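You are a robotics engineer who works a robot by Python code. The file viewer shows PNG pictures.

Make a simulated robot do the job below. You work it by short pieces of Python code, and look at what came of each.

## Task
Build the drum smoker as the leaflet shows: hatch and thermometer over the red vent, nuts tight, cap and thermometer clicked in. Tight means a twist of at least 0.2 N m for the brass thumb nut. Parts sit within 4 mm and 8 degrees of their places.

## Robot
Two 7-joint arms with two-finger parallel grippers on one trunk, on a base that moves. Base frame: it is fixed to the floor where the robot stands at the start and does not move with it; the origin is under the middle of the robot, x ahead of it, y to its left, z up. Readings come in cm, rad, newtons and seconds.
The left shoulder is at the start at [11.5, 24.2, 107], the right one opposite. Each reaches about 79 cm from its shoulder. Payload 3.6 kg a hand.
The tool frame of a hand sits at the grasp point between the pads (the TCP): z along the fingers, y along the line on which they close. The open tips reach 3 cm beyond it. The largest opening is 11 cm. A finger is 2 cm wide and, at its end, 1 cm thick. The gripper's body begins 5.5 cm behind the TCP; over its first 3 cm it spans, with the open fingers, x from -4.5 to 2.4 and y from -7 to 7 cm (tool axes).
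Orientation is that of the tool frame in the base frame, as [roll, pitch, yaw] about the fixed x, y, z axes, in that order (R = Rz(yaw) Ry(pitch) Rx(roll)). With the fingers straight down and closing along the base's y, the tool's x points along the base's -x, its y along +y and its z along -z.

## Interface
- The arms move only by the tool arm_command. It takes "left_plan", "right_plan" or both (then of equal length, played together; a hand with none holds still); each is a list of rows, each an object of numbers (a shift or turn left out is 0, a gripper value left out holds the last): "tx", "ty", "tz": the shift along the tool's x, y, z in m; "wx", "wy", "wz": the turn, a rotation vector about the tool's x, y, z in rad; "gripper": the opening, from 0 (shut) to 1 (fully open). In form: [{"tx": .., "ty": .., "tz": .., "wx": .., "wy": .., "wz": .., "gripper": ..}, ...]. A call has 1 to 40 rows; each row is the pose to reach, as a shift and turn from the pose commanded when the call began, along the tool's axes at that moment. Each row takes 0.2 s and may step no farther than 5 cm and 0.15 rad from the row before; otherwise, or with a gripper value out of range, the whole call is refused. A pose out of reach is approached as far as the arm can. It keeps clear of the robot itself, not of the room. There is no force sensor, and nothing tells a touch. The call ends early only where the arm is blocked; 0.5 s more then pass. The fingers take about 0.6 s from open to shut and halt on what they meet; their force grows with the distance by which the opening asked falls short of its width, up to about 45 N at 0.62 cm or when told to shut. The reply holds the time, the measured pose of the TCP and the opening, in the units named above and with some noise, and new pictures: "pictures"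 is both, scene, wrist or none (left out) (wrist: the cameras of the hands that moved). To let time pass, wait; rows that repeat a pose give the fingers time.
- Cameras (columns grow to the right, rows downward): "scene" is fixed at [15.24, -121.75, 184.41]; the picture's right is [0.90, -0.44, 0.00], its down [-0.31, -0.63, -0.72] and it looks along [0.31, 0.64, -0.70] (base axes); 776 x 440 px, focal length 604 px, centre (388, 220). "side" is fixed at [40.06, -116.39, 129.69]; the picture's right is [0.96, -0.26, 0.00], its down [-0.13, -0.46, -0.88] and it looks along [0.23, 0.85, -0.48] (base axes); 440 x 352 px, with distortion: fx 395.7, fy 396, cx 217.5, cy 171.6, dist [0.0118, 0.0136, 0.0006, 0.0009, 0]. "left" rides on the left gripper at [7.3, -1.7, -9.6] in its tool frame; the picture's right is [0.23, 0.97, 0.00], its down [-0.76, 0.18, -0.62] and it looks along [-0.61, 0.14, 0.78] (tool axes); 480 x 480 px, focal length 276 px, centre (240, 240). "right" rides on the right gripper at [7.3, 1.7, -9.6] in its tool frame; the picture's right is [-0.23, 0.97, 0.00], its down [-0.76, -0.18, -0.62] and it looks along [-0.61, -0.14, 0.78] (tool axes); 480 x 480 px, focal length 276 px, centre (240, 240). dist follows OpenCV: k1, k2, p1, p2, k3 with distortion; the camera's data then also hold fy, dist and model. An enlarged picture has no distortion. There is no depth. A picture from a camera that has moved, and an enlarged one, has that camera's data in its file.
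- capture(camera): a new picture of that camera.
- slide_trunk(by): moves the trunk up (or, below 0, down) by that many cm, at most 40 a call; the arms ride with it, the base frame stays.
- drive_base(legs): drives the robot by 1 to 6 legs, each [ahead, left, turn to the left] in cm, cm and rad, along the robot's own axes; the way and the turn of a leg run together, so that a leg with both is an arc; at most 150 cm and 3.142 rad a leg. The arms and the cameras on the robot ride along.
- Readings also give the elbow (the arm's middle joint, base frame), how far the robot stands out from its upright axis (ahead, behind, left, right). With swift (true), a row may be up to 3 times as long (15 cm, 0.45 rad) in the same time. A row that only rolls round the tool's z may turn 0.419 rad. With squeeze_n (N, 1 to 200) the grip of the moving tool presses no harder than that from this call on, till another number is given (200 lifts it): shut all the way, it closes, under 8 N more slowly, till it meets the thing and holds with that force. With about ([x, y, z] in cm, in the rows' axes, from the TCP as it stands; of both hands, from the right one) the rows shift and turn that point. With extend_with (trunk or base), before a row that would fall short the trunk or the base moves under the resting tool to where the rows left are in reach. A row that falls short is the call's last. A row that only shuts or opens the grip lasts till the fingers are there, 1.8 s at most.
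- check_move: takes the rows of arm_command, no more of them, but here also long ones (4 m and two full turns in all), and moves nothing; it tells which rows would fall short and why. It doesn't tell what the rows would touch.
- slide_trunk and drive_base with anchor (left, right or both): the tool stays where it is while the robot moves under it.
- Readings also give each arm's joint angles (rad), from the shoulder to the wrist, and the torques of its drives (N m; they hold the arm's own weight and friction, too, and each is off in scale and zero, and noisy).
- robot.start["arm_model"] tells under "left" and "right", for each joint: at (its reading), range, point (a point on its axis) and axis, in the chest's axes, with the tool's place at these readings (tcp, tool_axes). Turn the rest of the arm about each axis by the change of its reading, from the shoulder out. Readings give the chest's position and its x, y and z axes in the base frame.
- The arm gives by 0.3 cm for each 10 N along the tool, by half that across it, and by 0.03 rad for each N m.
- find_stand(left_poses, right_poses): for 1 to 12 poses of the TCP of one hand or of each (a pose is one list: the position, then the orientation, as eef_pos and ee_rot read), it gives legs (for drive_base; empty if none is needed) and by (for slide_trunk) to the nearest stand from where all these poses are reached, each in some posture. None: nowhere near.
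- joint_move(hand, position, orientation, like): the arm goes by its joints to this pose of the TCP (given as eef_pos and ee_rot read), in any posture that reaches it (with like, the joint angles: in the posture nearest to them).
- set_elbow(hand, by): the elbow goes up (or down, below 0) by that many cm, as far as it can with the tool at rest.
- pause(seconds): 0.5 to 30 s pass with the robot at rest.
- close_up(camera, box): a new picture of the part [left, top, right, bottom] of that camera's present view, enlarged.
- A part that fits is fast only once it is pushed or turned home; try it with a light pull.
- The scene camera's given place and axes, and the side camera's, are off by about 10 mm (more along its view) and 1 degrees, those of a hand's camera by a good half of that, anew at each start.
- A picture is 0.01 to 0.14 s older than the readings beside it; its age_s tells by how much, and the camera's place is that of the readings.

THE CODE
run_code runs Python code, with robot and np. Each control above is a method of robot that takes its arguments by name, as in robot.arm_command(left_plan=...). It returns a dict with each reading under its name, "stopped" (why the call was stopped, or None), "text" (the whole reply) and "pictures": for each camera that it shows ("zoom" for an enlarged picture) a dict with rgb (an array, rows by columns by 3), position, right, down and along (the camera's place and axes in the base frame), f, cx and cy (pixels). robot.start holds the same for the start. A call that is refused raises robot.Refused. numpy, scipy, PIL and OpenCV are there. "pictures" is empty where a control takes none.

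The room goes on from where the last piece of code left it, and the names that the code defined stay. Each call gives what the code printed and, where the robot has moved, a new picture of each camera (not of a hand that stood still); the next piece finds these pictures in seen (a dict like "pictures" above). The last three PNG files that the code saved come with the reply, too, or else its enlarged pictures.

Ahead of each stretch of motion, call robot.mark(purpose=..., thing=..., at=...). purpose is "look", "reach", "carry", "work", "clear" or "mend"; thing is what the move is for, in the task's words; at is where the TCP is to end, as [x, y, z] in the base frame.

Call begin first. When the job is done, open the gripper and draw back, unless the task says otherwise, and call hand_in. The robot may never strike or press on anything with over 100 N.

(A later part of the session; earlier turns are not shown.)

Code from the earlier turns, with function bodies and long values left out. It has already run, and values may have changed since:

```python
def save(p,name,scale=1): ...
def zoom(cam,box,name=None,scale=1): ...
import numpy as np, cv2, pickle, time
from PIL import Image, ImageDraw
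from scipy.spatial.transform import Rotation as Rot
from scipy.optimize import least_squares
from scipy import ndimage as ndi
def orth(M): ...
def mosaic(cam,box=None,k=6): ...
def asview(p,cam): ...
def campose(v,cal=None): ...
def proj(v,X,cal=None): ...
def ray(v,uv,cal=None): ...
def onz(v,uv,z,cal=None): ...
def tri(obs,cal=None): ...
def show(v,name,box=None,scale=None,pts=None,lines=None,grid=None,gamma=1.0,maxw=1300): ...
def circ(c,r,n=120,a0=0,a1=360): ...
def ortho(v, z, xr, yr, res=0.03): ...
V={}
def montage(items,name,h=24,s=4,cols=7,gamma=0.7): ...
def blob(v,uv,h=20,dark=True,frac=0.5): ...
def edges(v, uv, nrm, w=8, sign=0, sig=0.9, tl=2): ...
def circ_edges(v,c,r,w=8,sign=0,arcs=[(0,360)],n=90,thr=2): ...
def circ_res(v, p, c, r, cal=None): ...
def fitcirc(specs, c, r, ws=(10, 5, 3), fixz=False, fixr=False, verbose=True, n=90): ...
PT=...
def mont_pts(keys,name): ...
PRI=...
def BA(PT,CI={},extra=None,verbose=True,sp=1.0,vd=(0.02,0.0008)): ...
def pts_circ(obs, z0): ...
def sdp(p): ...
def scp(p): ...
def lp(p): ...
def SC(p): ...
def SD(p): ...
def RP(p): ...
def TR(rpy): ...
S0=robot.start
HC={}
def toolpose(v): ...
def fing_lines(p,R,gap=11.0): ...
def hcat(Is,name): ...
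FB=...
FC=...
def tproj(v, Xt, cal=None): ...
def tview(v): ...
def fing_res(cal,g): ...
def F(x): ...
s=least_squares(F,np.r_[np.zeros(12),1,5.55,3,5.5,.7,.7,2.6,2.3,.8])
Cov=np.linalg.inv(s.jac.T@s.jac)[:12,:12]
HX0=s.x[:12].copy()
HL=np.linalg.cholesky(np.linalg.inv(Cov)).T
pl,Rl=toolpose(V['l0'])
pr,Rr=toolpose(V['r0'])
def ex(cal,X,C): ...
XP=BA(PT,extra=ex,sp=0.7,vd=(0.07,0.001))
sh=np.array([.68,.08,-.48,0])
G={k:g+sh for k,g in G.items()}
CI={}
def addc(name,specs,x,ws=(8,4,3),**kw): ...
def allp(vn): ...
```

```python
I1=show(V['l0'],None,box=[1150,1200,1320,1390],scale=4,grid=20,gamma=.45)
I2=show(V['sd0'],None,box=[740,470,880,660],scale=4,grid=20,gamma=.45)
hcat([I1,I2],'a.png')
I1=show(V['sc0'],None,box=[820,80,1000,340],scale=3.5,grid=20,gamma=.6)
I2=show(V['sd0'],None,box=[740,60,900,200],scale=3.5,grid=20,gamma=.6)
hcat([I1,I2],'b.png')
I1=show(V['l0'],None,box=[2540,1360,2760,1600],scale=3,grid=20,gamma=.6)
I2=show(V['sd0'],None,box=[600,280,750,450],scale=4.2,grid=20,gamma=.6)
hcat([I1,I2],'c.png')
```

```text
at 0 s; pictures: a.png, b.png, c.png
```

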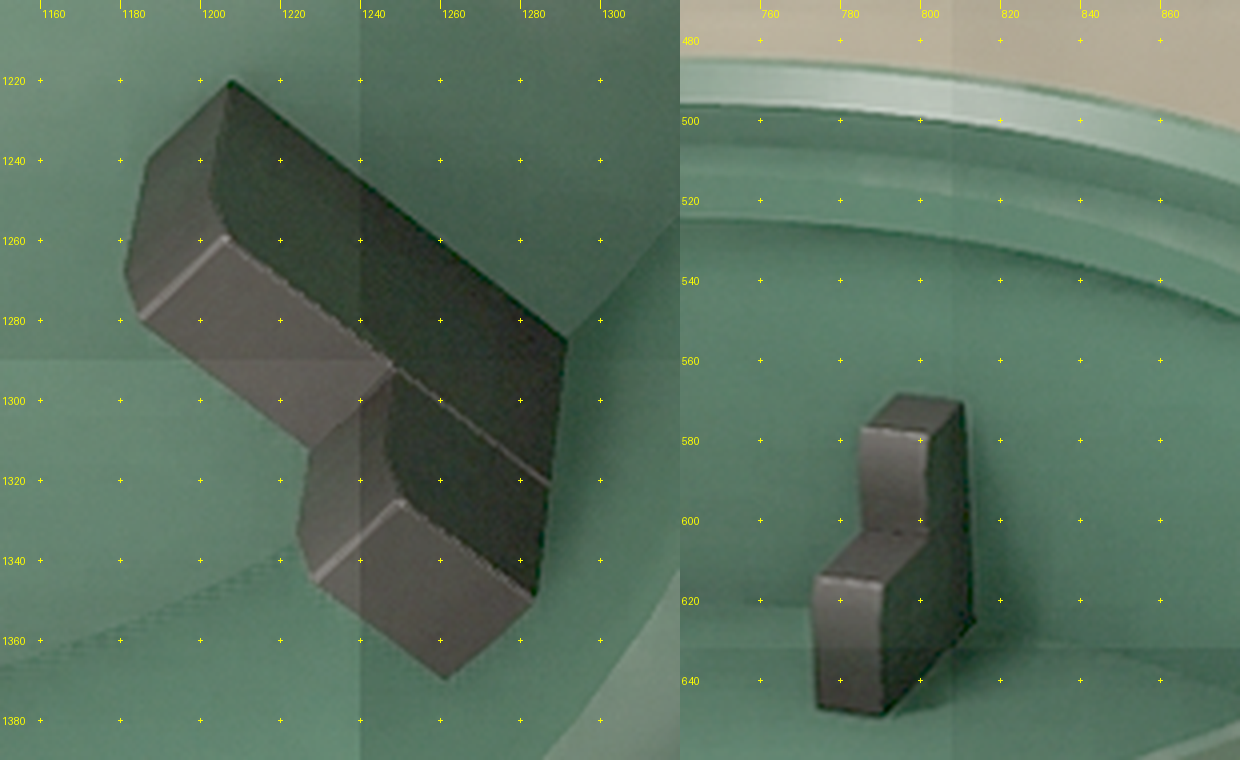

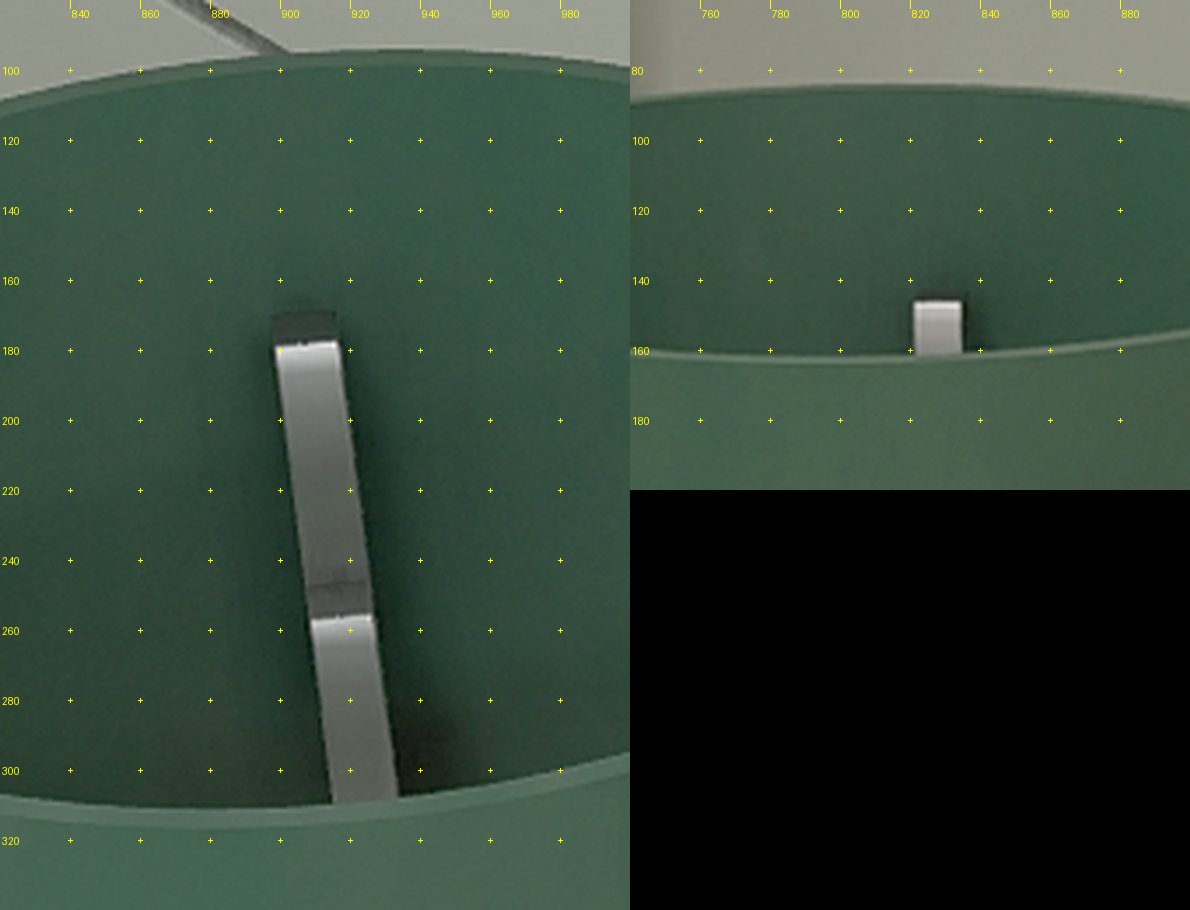

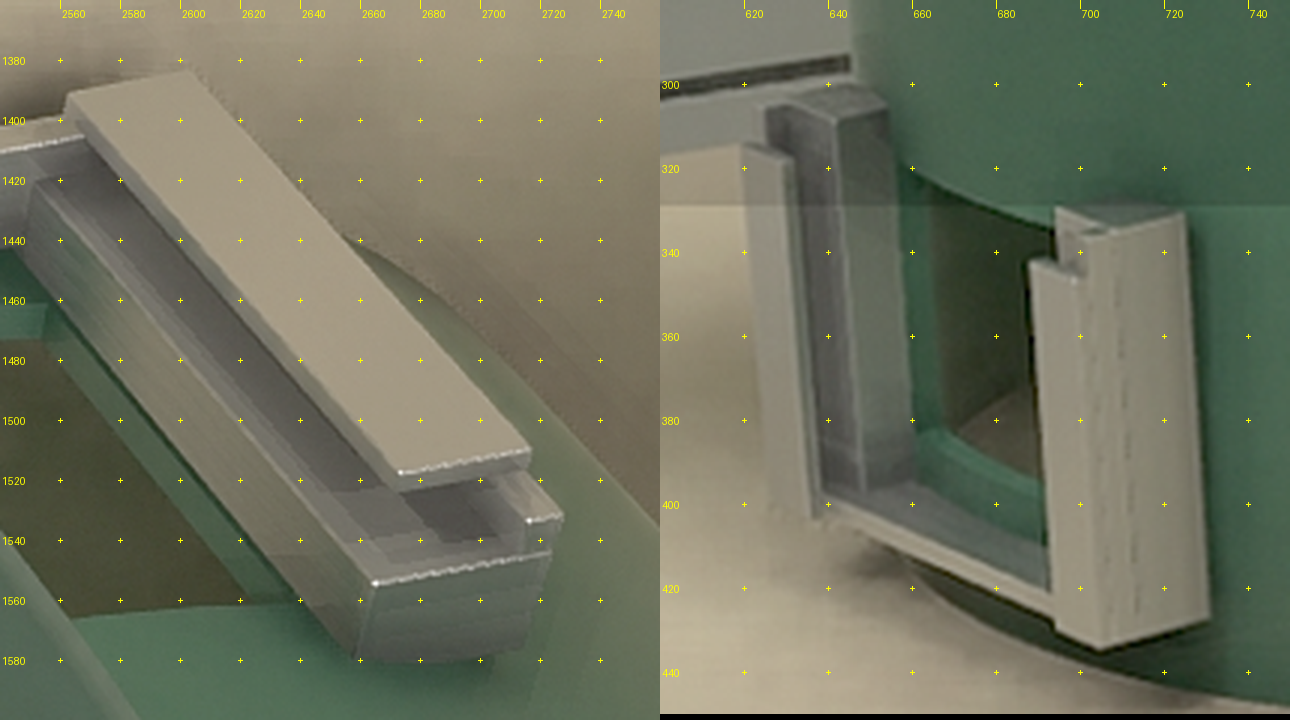

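```python
def T(*a):
    X,e=tri([(V[a[i]],np.array(a[i+1],float)) for i in range(0,len(a),2)]); return X,e
def pol(X,c): d=np.array(X[:2])-c[:2]; return np.array([np.hypot(*d),np.degrees(np.arctan2(d[1],d[0])),X[2]])
B=G['bowl']; D=G['drum']
for nm,a,b in [('low front L',(1206,1259),(775,614)),('low front R',(1185,1280),(790,614.5)),('step L',(1248,1292),(786,602)),('step R',(1228,1312),(802,603)),('post L',(1250,1325),(786,577)),('post R',(1228.5,1345),(802,577.5)),('post back R',(1261,1370),(810.5,570.5)),('floor',(1187,1240),(791,648.5))]:
    X,e=T('l0',a,'sd0',b); print(nm,X,e,pol(X,B))
print('vent',pol(XP['vent'],B))
def oncyl(v,uv,c,r,far=True):
    P,d=ray(v,np.array(uv,float)); p=P[:2]-c[:2]; a=d[:2]@d[:2]; b=p@d[:2]; q=p@p-r*r; t=(-b+(1 if far else -1)*np.sqrt(b*b-a*q))/a; return P+t*d
X,e=T('sc0',(908,178.5),'sd0',(828,146)); print('rib top',X,e,pol(X,D))
print('wall at rib top',pol(oncyl(V['sc0'],(907,169.5),D,11.06),D))
for r_ in (10.3,10.2,10.1): print(pol(oncyl(V['sc0'],(916,246),D,r_),D))
print('sock',pol(XP['sock1'],D),pol(XP['sock2'],D),np.linalg.norm(XP['sock1']-XP['sock2']),np.degrees(np.arctan2(*(XP['sock2']-XP['sock1'])[[1,0]])))
for nm,a,b in [('lip in top',(2673,1517.5),(629,318)),('lip out top',(2717,1510),(619,314.5)),('back in top',(2665,1554),(642,308.5)),('side top front',(2727.5,1531.5),(625,305)),('lip in bot',(2562.5,1391),(636,404))]:
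    X,e=T('l0',a,'sd0',b); print(nm,X,e,pol(X,D))
x=pts_circ([('l0',[(800,696),(1361,1180),(970,1497),(424,1010)]),('sd0',[(745,524),(492,612),(931,592)])],82)
print('ledge outer',pol(onz(V['l0'],np.array([970,1513.]),x[2]),B))
print('chamfer',pts_circ([('l0',[(780,645),(1405,1190),(980,1554),(365,1010)]),('sd0',[(745,496)])],83))
print('top inner',pol(onz(V['l0'],np.array([980,1573.]),B[2]),B),pol(onz(V['l0'],np.array([770,630.]),B[2]),B))
print('drum in',pol(onz(V['sc0'],np.array([935,98.]),D[2]),D),pol(onz(V['sc0'],np.array([885,311.]),D[2]),D),pol(onz(V['sc0'],np.array([885,316.5]),D[2]),D))
print('drum bottom',oncyl(V['sd0'],(810,451),D,D[3],False))
print('ring bottom',oncyl(V['sc0'],(1620,1072),G['ring'],G['ring'][3],False))
show(V['sc0'],'a.png',box=[1400,740,2000,1120],grid=50,gamma=.5)
show(V['r0'],'b.png',box=[1020,250,1650,950],grid=50,gamma=.8)
show(V['sd0'],'c.png',box=[520,880,1100,1300],grid=50,gamma=.8)
```

```text
low front L [54.183 -2.496 77.957] [0.01 0.01] [ 8.017 61.921 77.957]
low front R [54.916 -2.964 78.065] [0.002 0.002] [ 7.996 55.698 78.065]
step L [54.969 -1.195 77.999] [0.008 0.008] [ 9.535 61.435 77.999]
step R [55.748 -1.634 78.045] [0.017 0.017] [ 9.563 56.069 78.045]
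post L [55.075 -1.004 79.358] [0.01 0.01] [ 9.753 61.421 79.358]
post R [55.842 -1.473 79.437] [0.008 0.008] [ 9.75  56.143 79.437]
post back R [56.485 -0.462 79.378] [0.031 0.031] [10.947 56.295 79.378]
floor [54.849 -3.133 76.181] [0.007 0.007] [ 7.819 55.405 76.181]
vent [  11.746 -166.395   78.781]
rib top [66.717 51.887 89.025] [0.014 0.014] [ 9.665 73.261 89.025]
wall at rib top [11.06  73.223 88.827]
[10.3   73.454 84.677]
[10.2   73.449 84.731]
[10.1   73.445 84.786]
sock [ 13.297 -76.817  88.93 ] [ 13.305 -46.469  88.934] 6.962897176094412 28.29094635754312
lip in top [50.968 39.61  81.356] [0.032 0.032] [  13.313 -166.883   81.356]
lip out top [50.419 40.641 81.338] [0.054 0.054] [  13.66  -171.619   81.338]
back in top [51.875 39.688 81.918] [0.032 0.032] [  12.413 -166.283   81.918]
side top front [50.843 41.013 81.798] [0.012 0.012] [  13.19  -172.953   81.798]
lip in bot [50.985 39.643 75.365] [0.041 0.041] [  13.289 -167.002   75.365]
[50.418 -9.663 82.1   10.56 ] 5.183281396231151
ledge outer [10.967 10.191 82.1  ]
[50.375 -9.51  83.036 11.589] 1.7767706297224188
chamfer [50.375 -9.51  83.036 11.589]
top inner [11.949 12.326 83.464] [  11.989 -167.135   83.464]
drum in [11.027 63.032 92.905] [  10.908 -115.734   92.905] [  11.428 -115.447   92.905]
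drum bottom [61.438 31.446 74.056]
ring bottom [ 75.352 -14.274  74.187]
at 0 s; pictures: a.png, b.png, c.png
```

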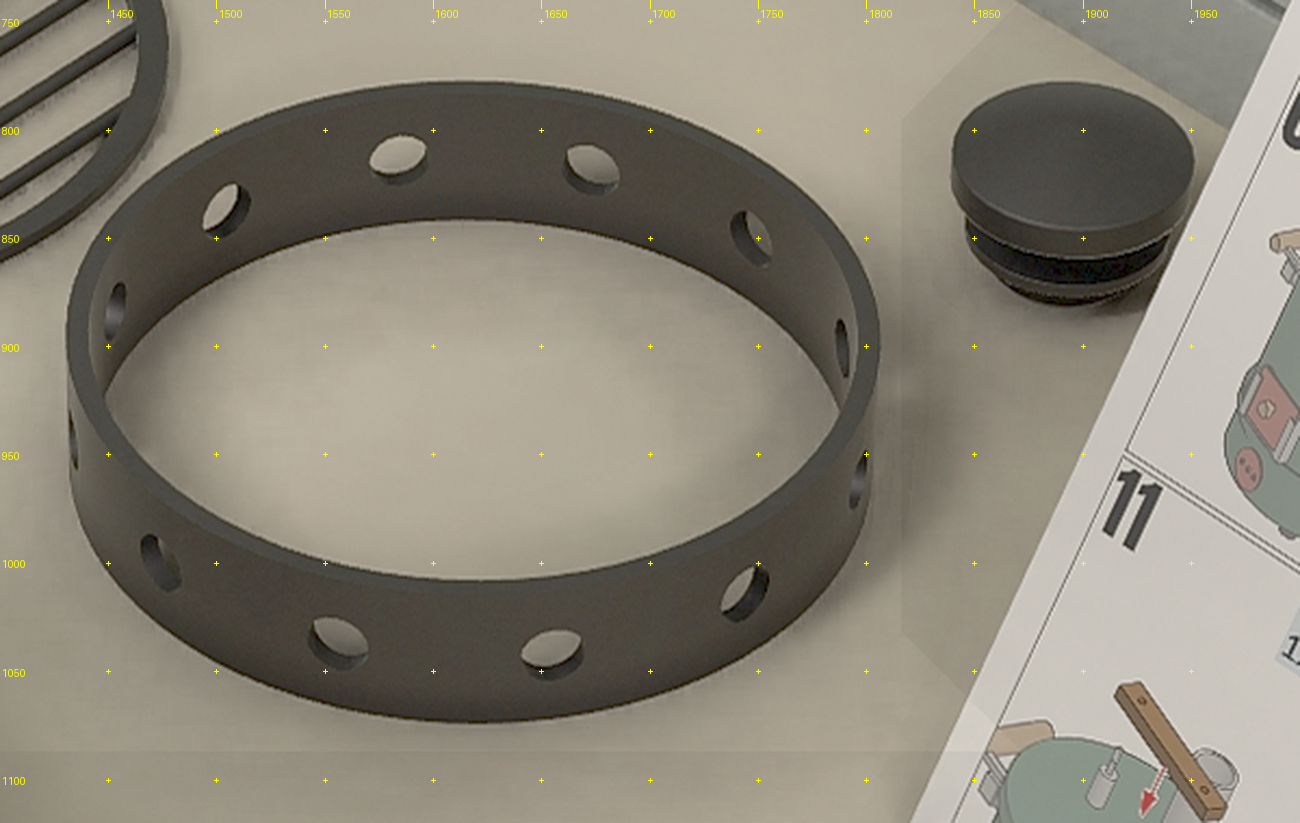

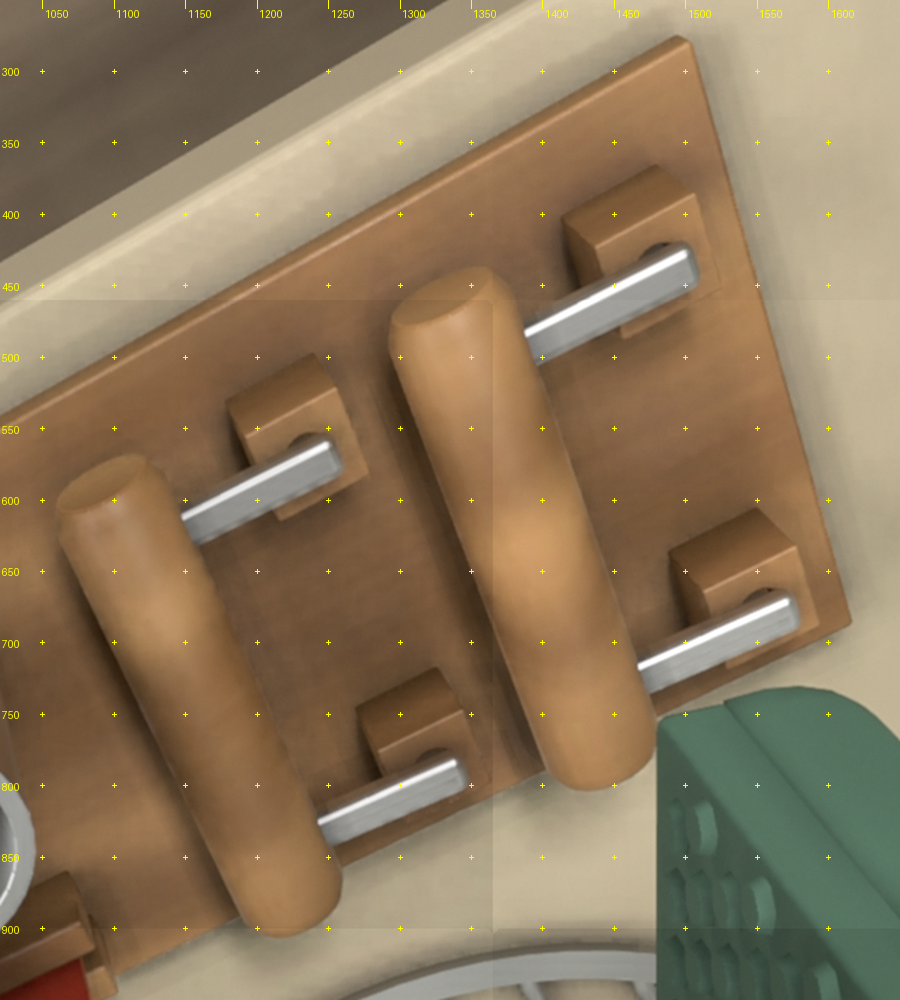

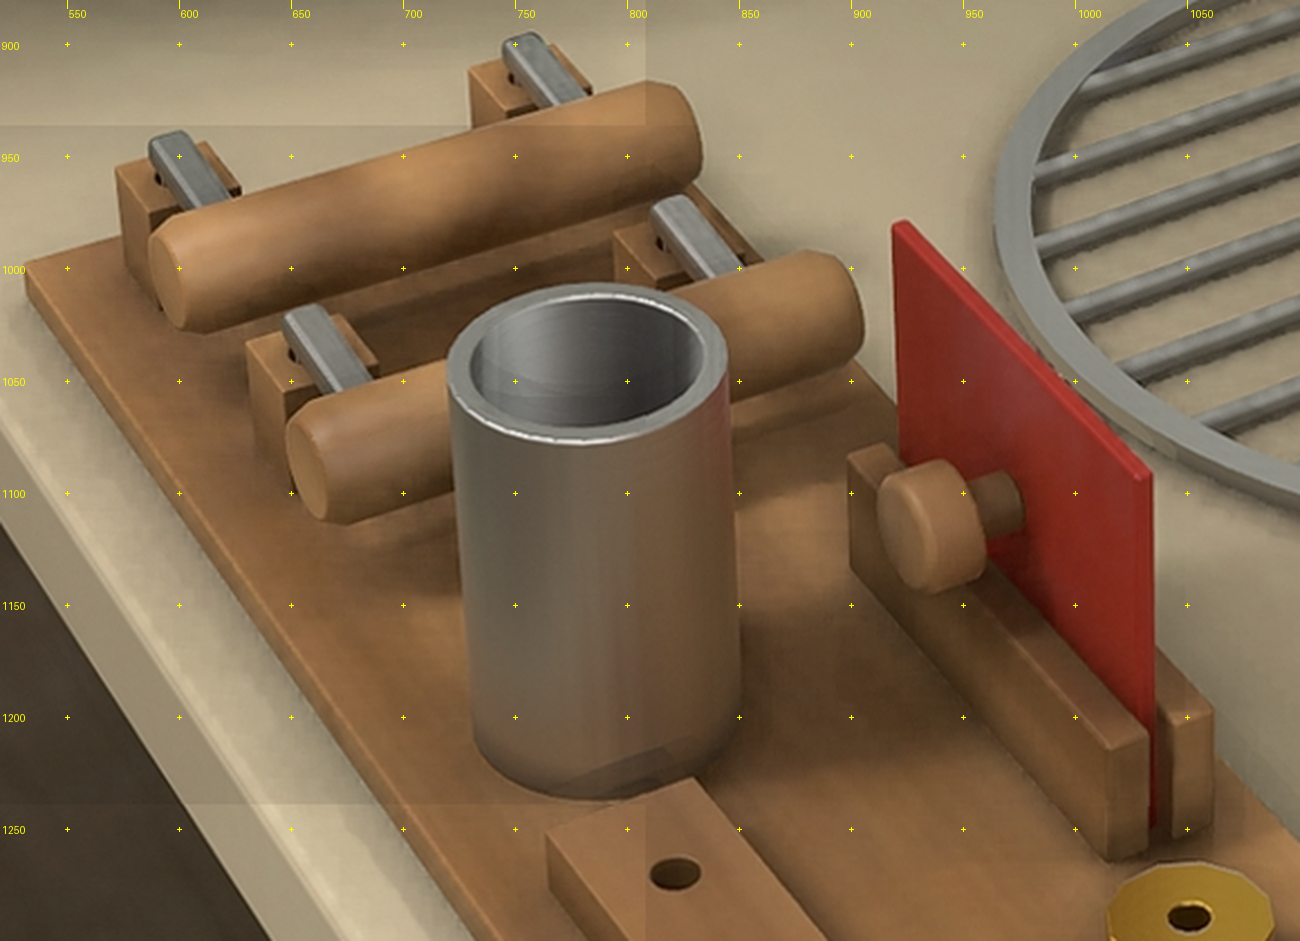

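```python
def Rd(yaw,tilt=0,roll=0):
    # fingers down; yaw (deg) about z; tilt (deg): fingertips lean away from the camera side
    return Rot.from_euler('z',yaw,degrees=True).as_matrix()@Rot.from_euler('y',-tilt,degrees=True).as_matrix()@Rot.from_euler('x',roll,degrees=True).as_matrix()@np.diag([-1.,1,-1])
def RPY(R): return [float(a) for a in Rot.from_matrix(R).as_euler('xyz')]
def PZ(p,R): return [float(a) for a in p]+RPY(R)
def fs(l=None,r=None):
    kw={}
    if l: kw['left_poses']=l
    if r: kw['right_poses']=r
    return robot.find_stand(**kw)['text']
Bc=B[:2]
print('blg',fs(l=[PZ([71.3,13.4,77.8],Rd(0)),PZ([71.3,13.4,88],Rd(0)),PZ([*Bc,81.7],Rd(0))]))
print('ring R',fs(r=[PZ([79.3,-15,78.5],Rd(0)),PZ([50.4,-18,82.8],Rd(0))]))
print('ring R near',fs(r=[PZ([70.8,-6.5,78.5],Rd(90)),PZ([42,-9.5,82.8],Rd(90))]))
print('ring L',fs(l=[PZ([79.3,2,78.5],Rd(0))]))
print('ring L near',fs(l=[PZ([70.8,-6.5,78.5],Rd(-90))]))
print('drum',fs(l=[PZ([69.2,32.7,91],Rd(28)),PZ([69.2,32.7,102],Rd(28))]))
print('pan',fs(r=[PZ([78.5,-55.6,81],Rd(0))]))
print('g2',fs(r=[PZ([68,-35.6,78],Rd(0))]))
print('g1',fs(l=[PZ([33.6,46,78],Rd(0))]))
print('cap',fs(l=[PZ([88,-3,79],Rd(0))]),fs(r=[PZ([88,-3,79],Rd(0))]))
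print('thermo',fs(r=[PZ([53.6,-70,80],Rd(0)),PZ([58.6,-69.5,80],Rd(0))]))
print('top',fs(r=[PZ([50,-10,115],Rd(0)),PZ([57,-8,120],Rd(0))]))
print('top',fs(l=[PZ([50,-10,115],Rd(0)),PZ([57,-8,120],Rd(0))]))
print('table edge',onz(V['l0'],np.array([[5,226],[2860,88.]]),74.1),onz(V['sc0'],np.array(SC([(730,975),(1176,562),(36,240)])),74.1))
for nm,a,b in [('leaf TL',(835,202),(905,116)),('leaf BR',(1028,662),(1124,679))]: print(nm,T('sc0',SC([a])[0],'sd0',SD([b])[0]))
for z in (77,77.5,78): print(pts_circ([('sc0',[(1839,814),(1895,777),(1951,814),(1895,846)])],z),onz(V['sc0'],np.array([1895,812.]),z))
show(V['sd0'],'a.png',box=[1400,500,1600,680],grid=20,gamma=.6)
show(V['sc0'],'b.png',box=[0,0,1100,2520],grid=200,gamma=.8)
```

```text
blg legs: [[15.0, 0.0, 0.0]]
by: 0.0
ring R legs: [[15.0, -22.5, 0.0], [0.0, 0.0, 0.524]]
by: 0.0
ring R near legs: [[7.5, -15.0, 0.0], [0.0, 0.0, 0.524]]
by: 0.0
ring L legs: [[15.0, -15.0, 0.0], [0.0, 0.0, -0.262]]
by: 0.0
ring L near legs: [[15.0, -15.0, 0.0]]
by: 0.0
drum legs: [[15.0, 0.0, 0.0]]
by: 0.0
pan legs: [[22.5, -30.0, 0.0]]
by: 0.0
g2 legs: [[15.0, 0.0, 0.0]]
by: 0.0
g1 legs: []
by: 0.0
cap legs: [[15.0, 0.0, 0.0], [0.0, 0.0, -1.047]]
by: 0.0 legs: [[15.0, 0.0, 0.0], [0.0, 0.0, 1.047]]
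by: 0.0
thermo legs: [[15.0, -15.0, 0.0]]
by: 0.0
top legs: [[7.5, 7.5, 0.0]]
by: 10.0
top legs: [[15.0, -15.0, 0.0]]
by: 0.0
table edge [[ 37.338 -30.294  74.1  ]
 [ 21.781  25.512  74.1  ]] [[ 50.518 -76.671  74.1  ]
 [115.188 -58.147  74.1  ]
 [ 20.441  54.862  74.1  ]]
leaf TL (array([ 95.706, -18.06 , 100.538]), array([0.026, 0.026]))
leaf BR (array([ 92.585, -61.978,  74.502]), array([0.028, 0.028]))
[197.946 147.361 -65.476   6.289] 0.017777047856678784
[197.946 147.361 -65.476   6.289] [94.412 -6.398 77.   ]
[152.452  79.813  -2.857   4.714] 0.017777051075558912
[152.452  79.813  -2.857   4.714] [94.048 -6.937 77.5  ]
[170.723 106.941 -28.005   5.347] 0.01777705315623655
[170.723 106.941 -28.005   5.347] [93.685 -7.476 78.   ]
at 0 s; pictures: scene, side, a.png, b.png
```

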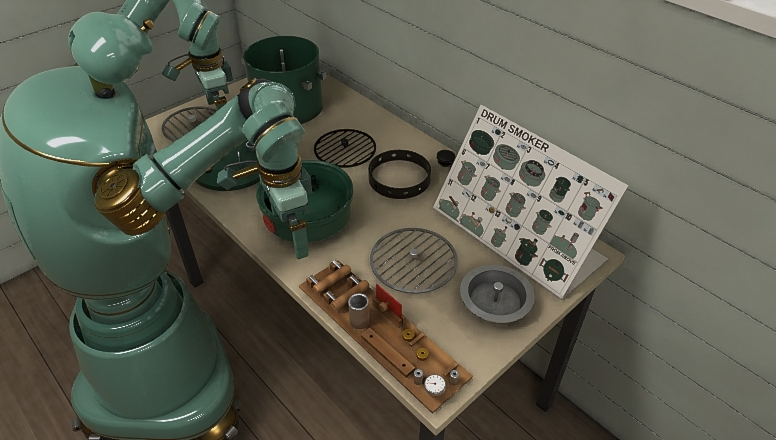

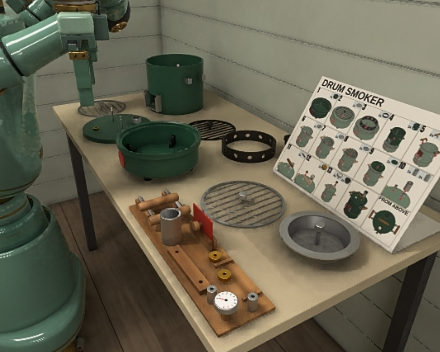

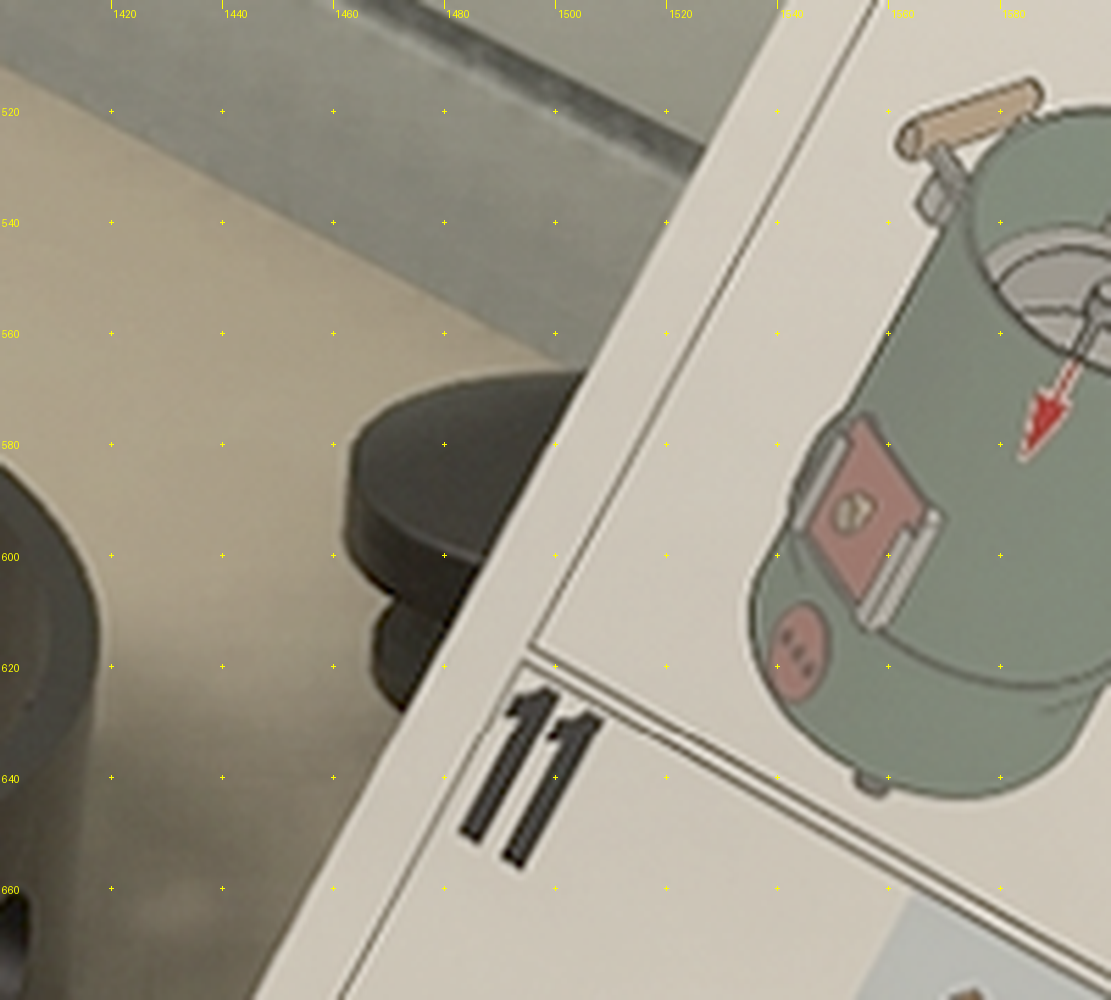

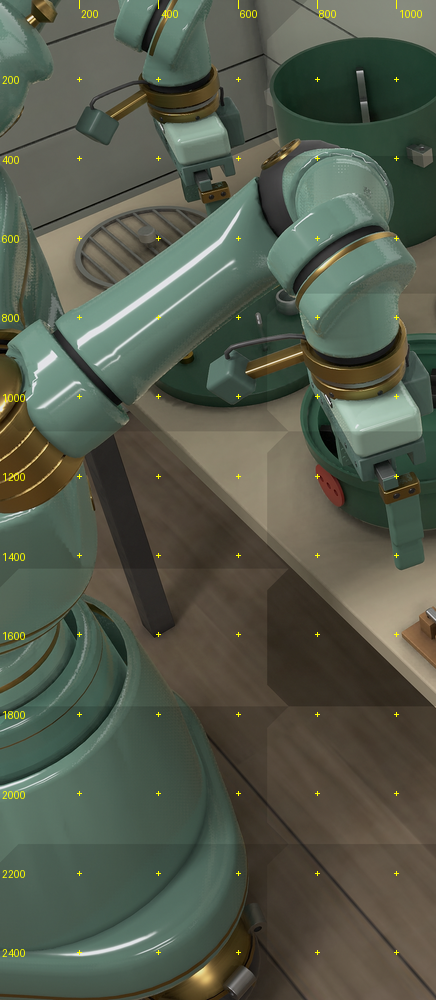

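```python
V['sdb']=mosaic('side',[0,0,140,352],k=3)
V['scb']=mosaic('scene',[0,0,260,440],k=2)
ax=np.array([-0.46,-0.05])
def prof(v):
    L=[]
    for z in (10,20,30,40,50,60,65,70,74,80,90,100):
        L.append(proj(v,np.array([[ax[0]+x,ax[1],z] for x in (0,30)])))
    P=[proj(v,np.array([ax[0]+x,ax[1],z])) for z in (10,20,30,40,50,60,65,70,74,80,90,100) for x in (0,5,10,15,20,25,30)]
    return L,P
L,P=prof(V['sdb']); I1=show(V['sdb'],None,lines=L,pts=P,gamma=.7,scale=1)
L,P=prof(V['scb']); I2=show(V['scb'],None,lines=L,pts=P,gamma=.7,scale=1.2)
hcat([I1,I2],'a.png')
print(pts_circ([('sc0',[(1839,814),(1895,777),(1951,814),(1895,846)]),('sd0',[(1463,585),(1475,572.5),(1500,567),(1485,600.5)])],77))
```

```text
[94.354 -6.457 77.116  2.697] 0.8124863573655314
[94.354 -6.457 77.116  2.697]
at 0 s; pictures: a.png
```

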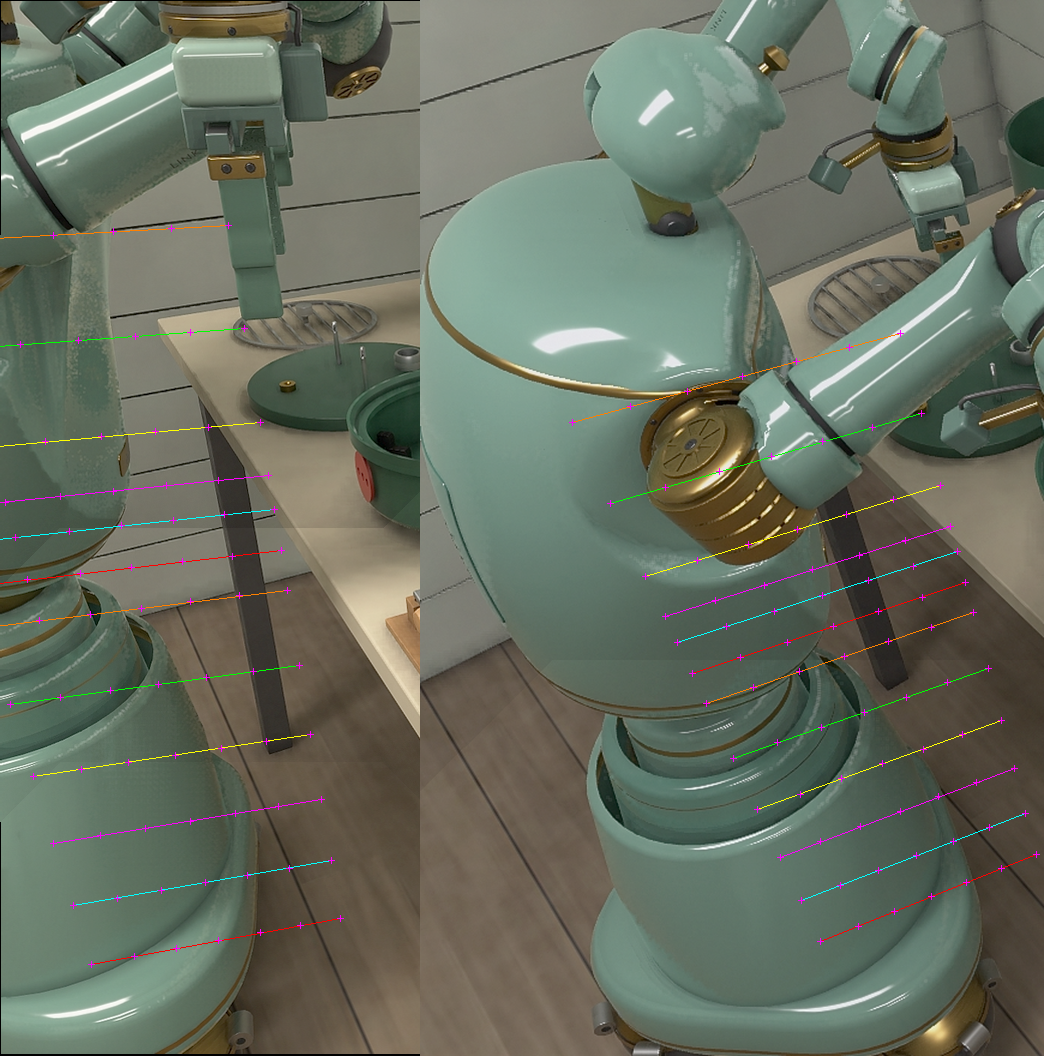

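```python
lib4=r'''
AM=robot.start['arm_model']
def rotv(a,t):
    K=np.array([[0,-a[2],a[1]],[a[2],0,-a[0]],[-a[1],a[0],0]]); return np.eye(3)+np.sin(t)*K+(1-np.cos(t))*K@K
MD={h:dict(at=np.array(AM[h]['at']),rg=np.array(AM[h]['range']),pt=np.array(AM[h]['point']),ax=np.array(AM[h]['axis'])/np.linalg.norm(AM[h]['axis'],axis=1)[:,None],tcp=np.array(AM[h]['tcp']),Rt=orth(np.array(AM[h]['tool_axes']).T)) for h in AM}
def fk(h,q,chest):
    m=MD[h]; R=chest[1].copy(); t=chest[0].copy(); P=[];A=[]
    for i in range(7):
        P.append(R@m['pt'][i]+t); A.append(R@m['ax'][i])
        Ri=rotv(m['ax'][i],q[i]-m['at'][i]); t=t+R@(m['pt'][i]-Ri@m['pt'][i]); R=R@Ri
    return R@m['tcp']+t,R@m['Rt'],np.array(P),np.array(A)
def chest_of(r): return np.array(r['chest position']),orth(np.array(r['chest axes']).T)
def chest_at(x,y,hd,pitch=0.269,z=107.5,cx=10.04):
    Rz=Rot.from_euler('z',hd,degrees=True).as_matrix()
    return np.array([x,y,0])+Rz@[cx,0,z],Rz@Rot.from_euler('y',pitch).as_matrix()
def ik(h,p,R,chest,q0,it=60,null=0.0,mg=0.03):
    m=MD[h]; q=np.array(q0,float); lo,hi=m['rg'][:,0]+mg,m['rg'][:,1]-mg; mid=(lo+hi)/2; hw=(hi-lo)/2
    for k in range(it):
        pp,RR,P,A=fk(h,q,chest); e=np.r_[(p-pp)/30,Rot.from_matrix(R@RR.T).as_rotvec()]
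        if np.abs(e).max()<3e-4 and (null==0 or k>it*0.5): break
        J=np.vstack([np.cross(A,pp-P).T/30,A.T]); act=np.ones(7)
        for _ in range(2):
            Ja=J*act; Ji=Ja.T@np.linalg.inv(Ja@Ja.T+1e-4*np.eye(6)); dq=Ji@e
            if null and k<it*0.5: dq=dq+act*((np.eye(7)-Ji@Ja)@(-null*((q-mid)/hw)**7/hw))
            bad=((q<=lo+1e-9)&(dq<0))|((q>=hi-1e-9)&(dq>0))
            if not bad.any(): break
            act[bad]=0
        q=np.clip(q+dq*min(1,0.4/(np.abs(dq).max()+1e-9)),lo,hi)
    pp,RR,P,A=fk(h,q,chest); err=np.linalg.norm(p-pp)+30*np.linalg.norm(Rot.from_matrix(R@RR.T).as_rotvec())
    return q,err,P
def margin(h,q): rg=MD[h]['rg']; return np.minimum(q-rg[:,0],rg[:,1]-q)
def iks(h,p,R,chest,n=25,seed=0):
    rs=np.random.RandomState(seed); out={}
    for i in range(n):
        rg=MD[h]['rg']; q0=rg[:,0]+(rg[:,1]-rg[:,0])*rs.rand(7); q0[0]=rs.uniform(.5,2.6); q0[1]=rs.uniform(0,1.3); q0[2]=rs.uniform(-1.5,1.5)
        q,e,P=ik(h,np.array(p,float),R,chest,q0,it=80,null=0.3)
        if e<0.1:
            key=(np.sign(q[5]),np.sign(q[4]) if abs(q[4])>1.8 else 0); mg=margin(h,q)[:6].min()
            if key not in out or mg>out[key][0]: out[key]=(mg,q,P[3])
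    return out
def follow(h,poses,chest,q0,null=0.2):
    q=np.array(q0,float); Q=[];E=[];PP=[]
    for p,R in poses:
        q,e,P=ik(h,p,R,chest,q,it=16,null=null); Q.append(q);E.append(e);PP.append(P)
    return np.array(Q),np.array(E),np.array(PP)
TA=np.radians(15.55)
def UW(u,w): return np.array([u*np.cos(TA)-w*np.sin(TA),u*np.sin(TA)+w*np.cos(TA)])
def toUW(p): return np.array([p[0]*np.cos(TA)+p[1]*np.sin(TA),-p[0]*np.sin(TA)+p[1]*np.cos(TA)])
'''
open('lib4.py','w').write(lib4); exec(lib4)
ch=chest_of(S0)
for h in ('left','right'):
    p,R,P,A=fk(h,S0[h+'_joint angles'],ch); print(p,RPY(R),P)
def rep(nm,h,p,R,ch):
    o=iks(h,p,R,ch,n=14); print(nm,h,np.array(p))
    for k,(mg,q,el) in sorted(o.items()): print('    mg %.2f'%mg,np.round(q,2),'elbow',np.round(el))
x,y=UW(7,-15); chA=chest_at(x,y,15.55); print(x,y)
rep('blg','left',[71.3,13.4,77.8],Rd(0),chA)
rep('bowl','left',[*Bc,81.7],Rd(0),chA)
rep('bowl up','left',[*Bc,112],Rd(0),chA)
rep('drum side','left',[69.2,32.7,91],Rd(28),chA)
rep('drum near','left',[54,37.3,91],Rd(28-90),chA)
rep('drum near put','left',[39.5,-12.2,99],Rd(13.6-90),chA)
rep('drum side put','left',[53,-20.5,99],Rd(13.6),chA)
rep('g1','left',[33.6,46.1,77.8],Rd(45),chA)
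rep('ring','right',[71,-8.7,78.5],Rd(105),chA)
rep('ring side','right',[81.6,-14.7,78.5],Rd(15),chA)
rep('bowl up','right',[*Bc,112],Rd(15),chA)
rep('pan','right',[78.5,-55.6,81],Rd(0),chA)
```

```text
[ 34.786  -0.164 108.015] [-3.140774713643481, 0.0011106794928295027, -3.141098900277212] [[ 11.443  17.37  106.998]
 [ 11.444  24.17  106.999]
 [ 18.15   26.407 113.139]
 [ 34.379  28.784 127.853]
 [ 35.973  19.315 128.898]
 [ 34.764  -0.147 127.021]
 [ 34.776  -0.152 121.521]]
[ 35.047 -47.787 111.912] [3.141213673053648, -0.00042335158058848243, 3.1409578839871255] [[ 11.446 -17.37  107.005]
 [ 11.446 -24.17  107.004]
 [ 20.062 -22.665 110.316]
 [ 40.121 -21.727 119.394]
 [ 40.255 -30.22  124.   ]
 [ 35.06  -47.793 130.906]
 [ 35.054 -47.792 125.409]]
10.764966144218407 -12.574398749595606
blg left [71.3 13.4 77.8]
    mg 0.53 [ 1.49  0.13 -1.2   0.91  1.74 -1.95  1.07] elbow [44. 23. 97.]
bowl left [50.41  -9.569 81.7  ]
    mg 0.39 [ 1.57 -0.01 -1.54  1.78  2.   -2.04  2.18] elbow [46. 19. 99.]
    mg 0.38 [ 1.77 -0.02 -1.71  1.78 -2.21  1.75 -2.14] elbow [ 47.  19. 104.]
bowl up left [ 50.41   -9.569 112.   ]
    mg 0.38 [ 2.5  -0.02 -1.49  1.48 -1.61  2.06 -2.55] elbow [ 40.  17. 126.]
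drum side left [69.2 32.7 91. ]
    mg 0.19 [ 1.57 -0.21  0.69  0.88  0.25 -2.57  0.87] elbow [ 46.  18. 101.]
    mg 0.61 [ 1.71  0.45 -1.12  0.88  2.04 -2.25  1.39] elbow [ 41.  33. 105.]
    mg 0.25 [ 1.75  0.47 -1.21  0.88 -2.61  2.2   2.96] elbow [ 41.  33. 105.]
    mg 0.19 [ 1.57 -0.21  0.7   0.88  1.3   2.56  1.93] elbow [ 46.  17. 101.]
drum near left [54.  37.3 91. ]
    mg 0.09 [ 2.44 -0.31  2.33  1.65 -1.83 -1.25 -1.96] elbow [ 43.  14. 123.]
    mg 0.59 [ 1.72  1.05 -1.31  1.66  2.27 -2.15 -0.02] elbow [ 26.  43. 106.]
    mg 0.39 [-0.74  2.17  0.88  1.66 -1.75  1.6   1.86] elbow [ 26.  42. 116.]
drum near put left [ 39.5 -12.2  99. ]
    mg 0.32 [ 2.22 -0.08 -1.43  2.02  2.53 -1.82  1.08] elbow [ 45.  16. 119.]
drum side put left [ 53.  -20.5  99. ]
g1 left [33.6 46.1 77.8]
    mg 0.29 [ 1.82 -0.12  1.89  1.97 -0.98 -1.52 -0.92] elbow [ 46.  21. 105.]
    mg 0.55 [ 0.57  1.74 -0.79  1.97  1.89 -1.25  1.17] elbow [  8.  44. 111.]
    mg 0.55 [ 0.79  1.72 -0.97  1.97 -1.99  1.31 -2.69] elbow [  8.  44. 110.]
    mg 0.24 [ 1.31 -0.16  1.43  1.97  1.23  2.26  1.13] elbow [43. 19. 92.]
ring right [71.  -8.7 78.5]
    mg 0.78 [ 1.4   0.39 -1.19  1.41  1.85 -2.08  0.06] elbow [ 58. -34.  95.]
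ring side right [ 81.6 -14.7  78.5]
    mg 0.03 [ 1.97 -0.37  2.35  0.89 -1.81 -1.31  0.05] elbow [ 55. -16. 109.]
    mg 0.70 [ 1.43  0.3  -0.96  0.89  1.65 -2.05  1.14] elbow [ 58. -32.  96.]
    mg 0.16 [ 1.48  0.33 -1.1   0.89 -2.7   1.98  2.97] elbow [ 59. -32.  98.]
    mg 0.03 [ 1.97 -0.37  2.35  0.89  0.6   1.31  2.46] elbow [ 55. -16. 109.]
    mg 0.25 [ 1.25 -0.15  0.21  0.89  2.    2.35  2.21] elbow [ 54. -21.  92.]
bowl up right [ 50.41   -9.569 112.   ]
    mg 0.57 [ 2.39  0.46 -1.37  1.9  -1.75  2.26 -2.38] elbow [ 55. -37. 123.]
pan right [ 78.5 -55.6  81. ]
    mg 0.73 [ 1.1   1.02 -0.47  1.02  1.77 -2.13  0.76] elbow [ 50. -54.  97.]
    mg 0.93 [ 1.31  1.13 -0.94  1.02  1.93 -1.91  0.7 ] elbow [ 50. -55. 101.]
    mg 0.52 [1.32 0.31 0.98 1.02 1.55 2.35 1.49] elbow [ 57. -37.  94.]
at 0 s; pictures: none, as the robot has not moved
```

```python
TLp=T('sc0',SC([(835,202)])[0],'sd0',SD([(905,116)])[0])[0]; BRp=T('sc0',SC([(1028,662)])[0],'sd0',SD([(1124,679)])[0])[0]; BLp=XP['leafBL']
e1=BRp-BLp; e2=BLp-TLp
def rect(vn,a0,a1,b0,b1,W=1300):
    H=int(W*(b1-b0)*np.linalg.norm(e2)/((a1-a0)*np.linalg.norm(e1)))
    a,b=np.meshgrid(np.linspace(a0,a1,W),np.linspace(b0,b1,H)); X=TLp+a[...,None]*e1+b[...,None]*e2
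    uv=proj(V[vn],X).astype(np.float32)-.5
    return Image.fromarray((255*(cv2.remap(V[vn]['rgb'],uv[...,0],uv[...,1],cv2.INTER_CUBIC)/255.)**.7).astype(np.uint8))
rect('sc0',0,.62,.1,.7).save('a.png'); rect('sc0',.58,1,.1,.7,W=1000).save('b.png'); rect('sc0',.38,1,.68,1).save('c.png')
```

```text
at 0 s; pictures: a.png, b.png, c.png
```

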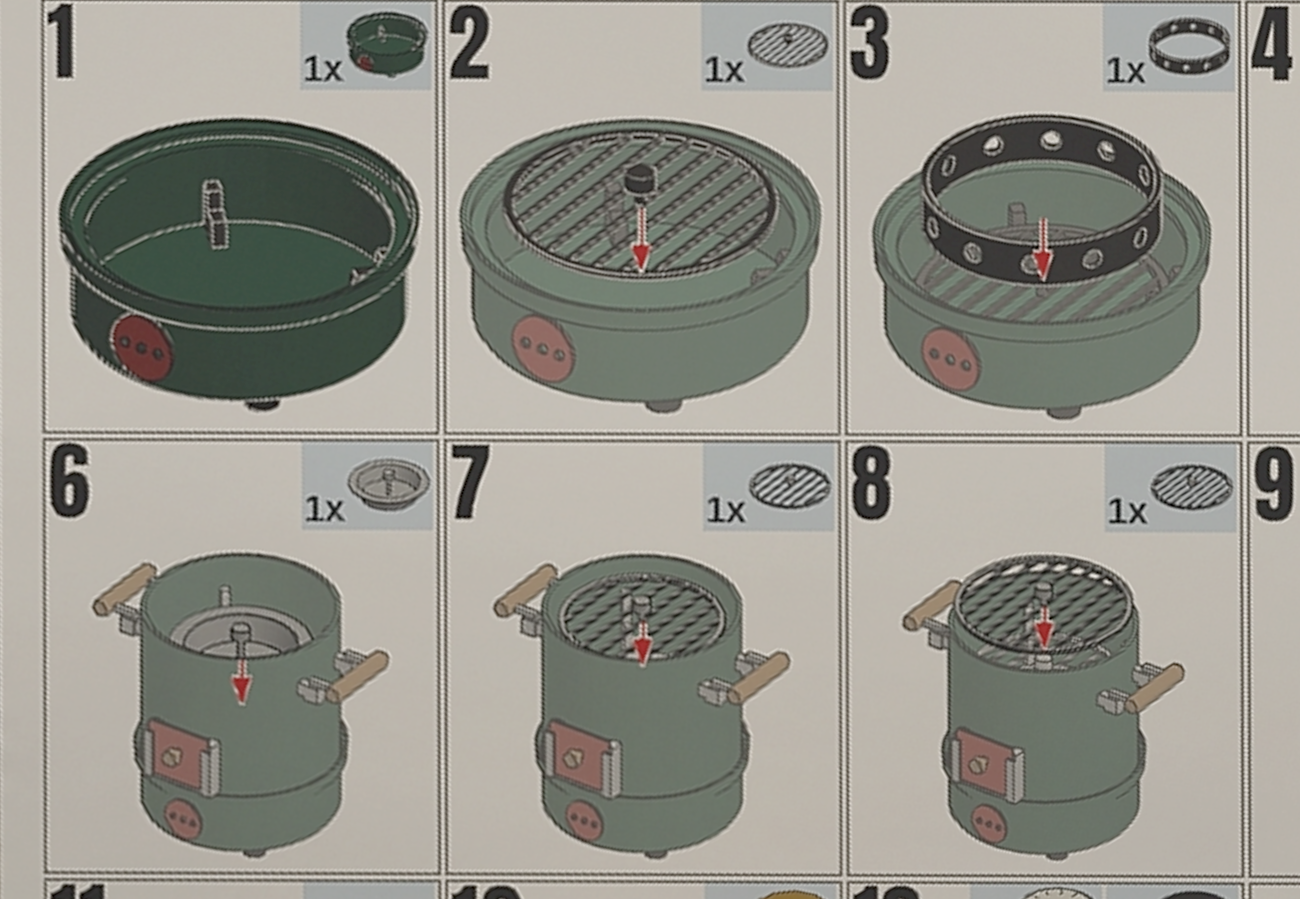

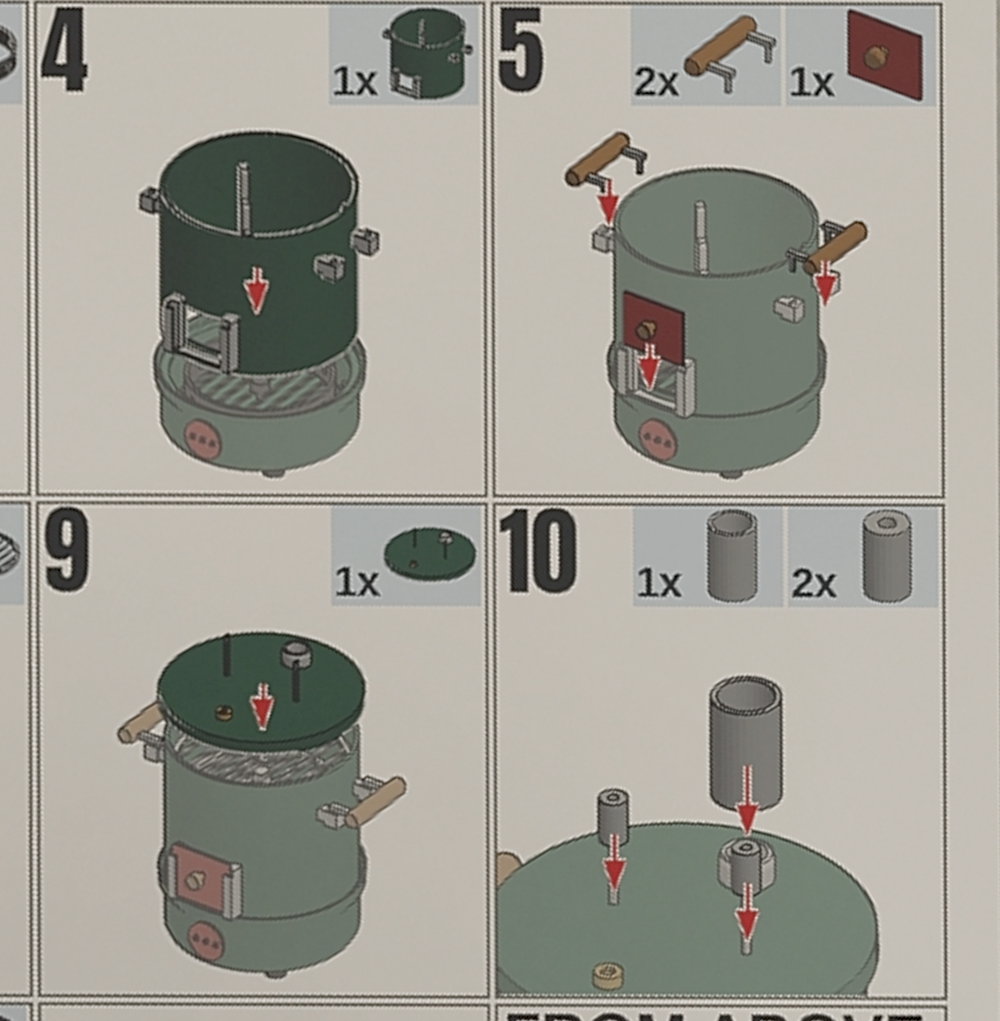

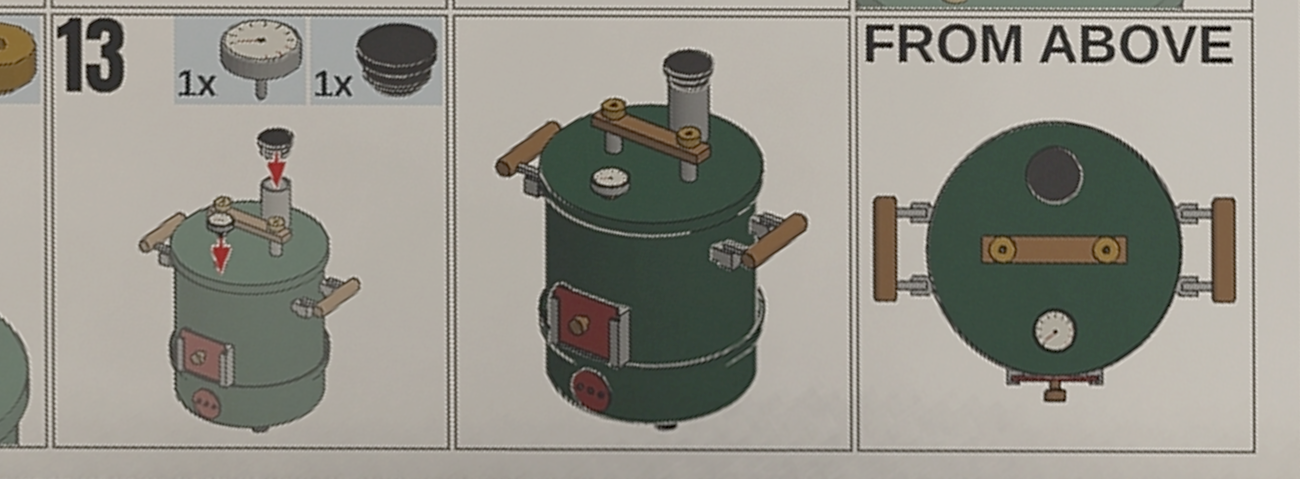

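```python
def bardir(vn,c,z,r):
    im=ortho(V[vn],z,(c[0]-r,c[0]+r),(c[1]-r,c[1]+r),0.04); g=im.astype(float).mean(2); n=g.shape[0]
    i,j=np.meshgrid(np.arange(n),np.arange(g.shape[1]),indexing='ij'); x=(n/2-i)*.04; y=(n/2-j)*.04; m=(np.hypot(x,y)<r*.75)&(np.hypot(x,y)>2.5)
    g=g-ndi.gaussian_filter(g,20); best=[]
    for a in np.arange(0,180,.25):
        s=(-x*np.sin(np.radians(a))+y*np.cos(np.radians(a)))[m]; b=((s+r)/.08).astype(int); h=np.bincount(b,g[m]); best.append((h**2).sum())
    return np.argmax(best)*.25,Image.fromarray(im)
a1,I1=bardir('sc0',[71.29,13.37],74.4,10); a2,I2=bardir('sc0',[67.94,-35.6],74.4,11.5); a3,I3=bardir('sd0',[33.62,46.15],74.4,10); print(a1,a2,a3)
hcat([I1,I2,I3],'a.png')
Rg=G['ring']
for uv,far,rr in [((1555,1040),False,8.77),((1655,1042),False,8.77),((1743,1014),False,8.77),((1584,813),True,8.32),((1673,818),True,8.32)]:
    print(pol(oncyl(V['sc0'],uv,Rg,rr,far),Rg))
I=Image.fromarray(ortho(V['sc0'],78.8,(50,57),(-74,-67),0.015)); I.save('b.png')
# knob size
for vn,c in (('sd0',XP['g2k']),):
    show(V[vn],'c.png',box=[1160,880,1280,1010],lines=[proj(V[vn],circ(c+[0,0,dz],1.1)) for dz in (0,-1.2)],grid=20)
```

```text
20.5 19.0 105.0
[   8.77  -136.681   75.661]
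[   8.77  -106.665   75.885]
[  8.77  -77.072  75.927]
[ 8.32  73.637 75.883]
[ 8.32  43.449 75.857]
at 0 s; pictures: a.png, b.png, c.png
```

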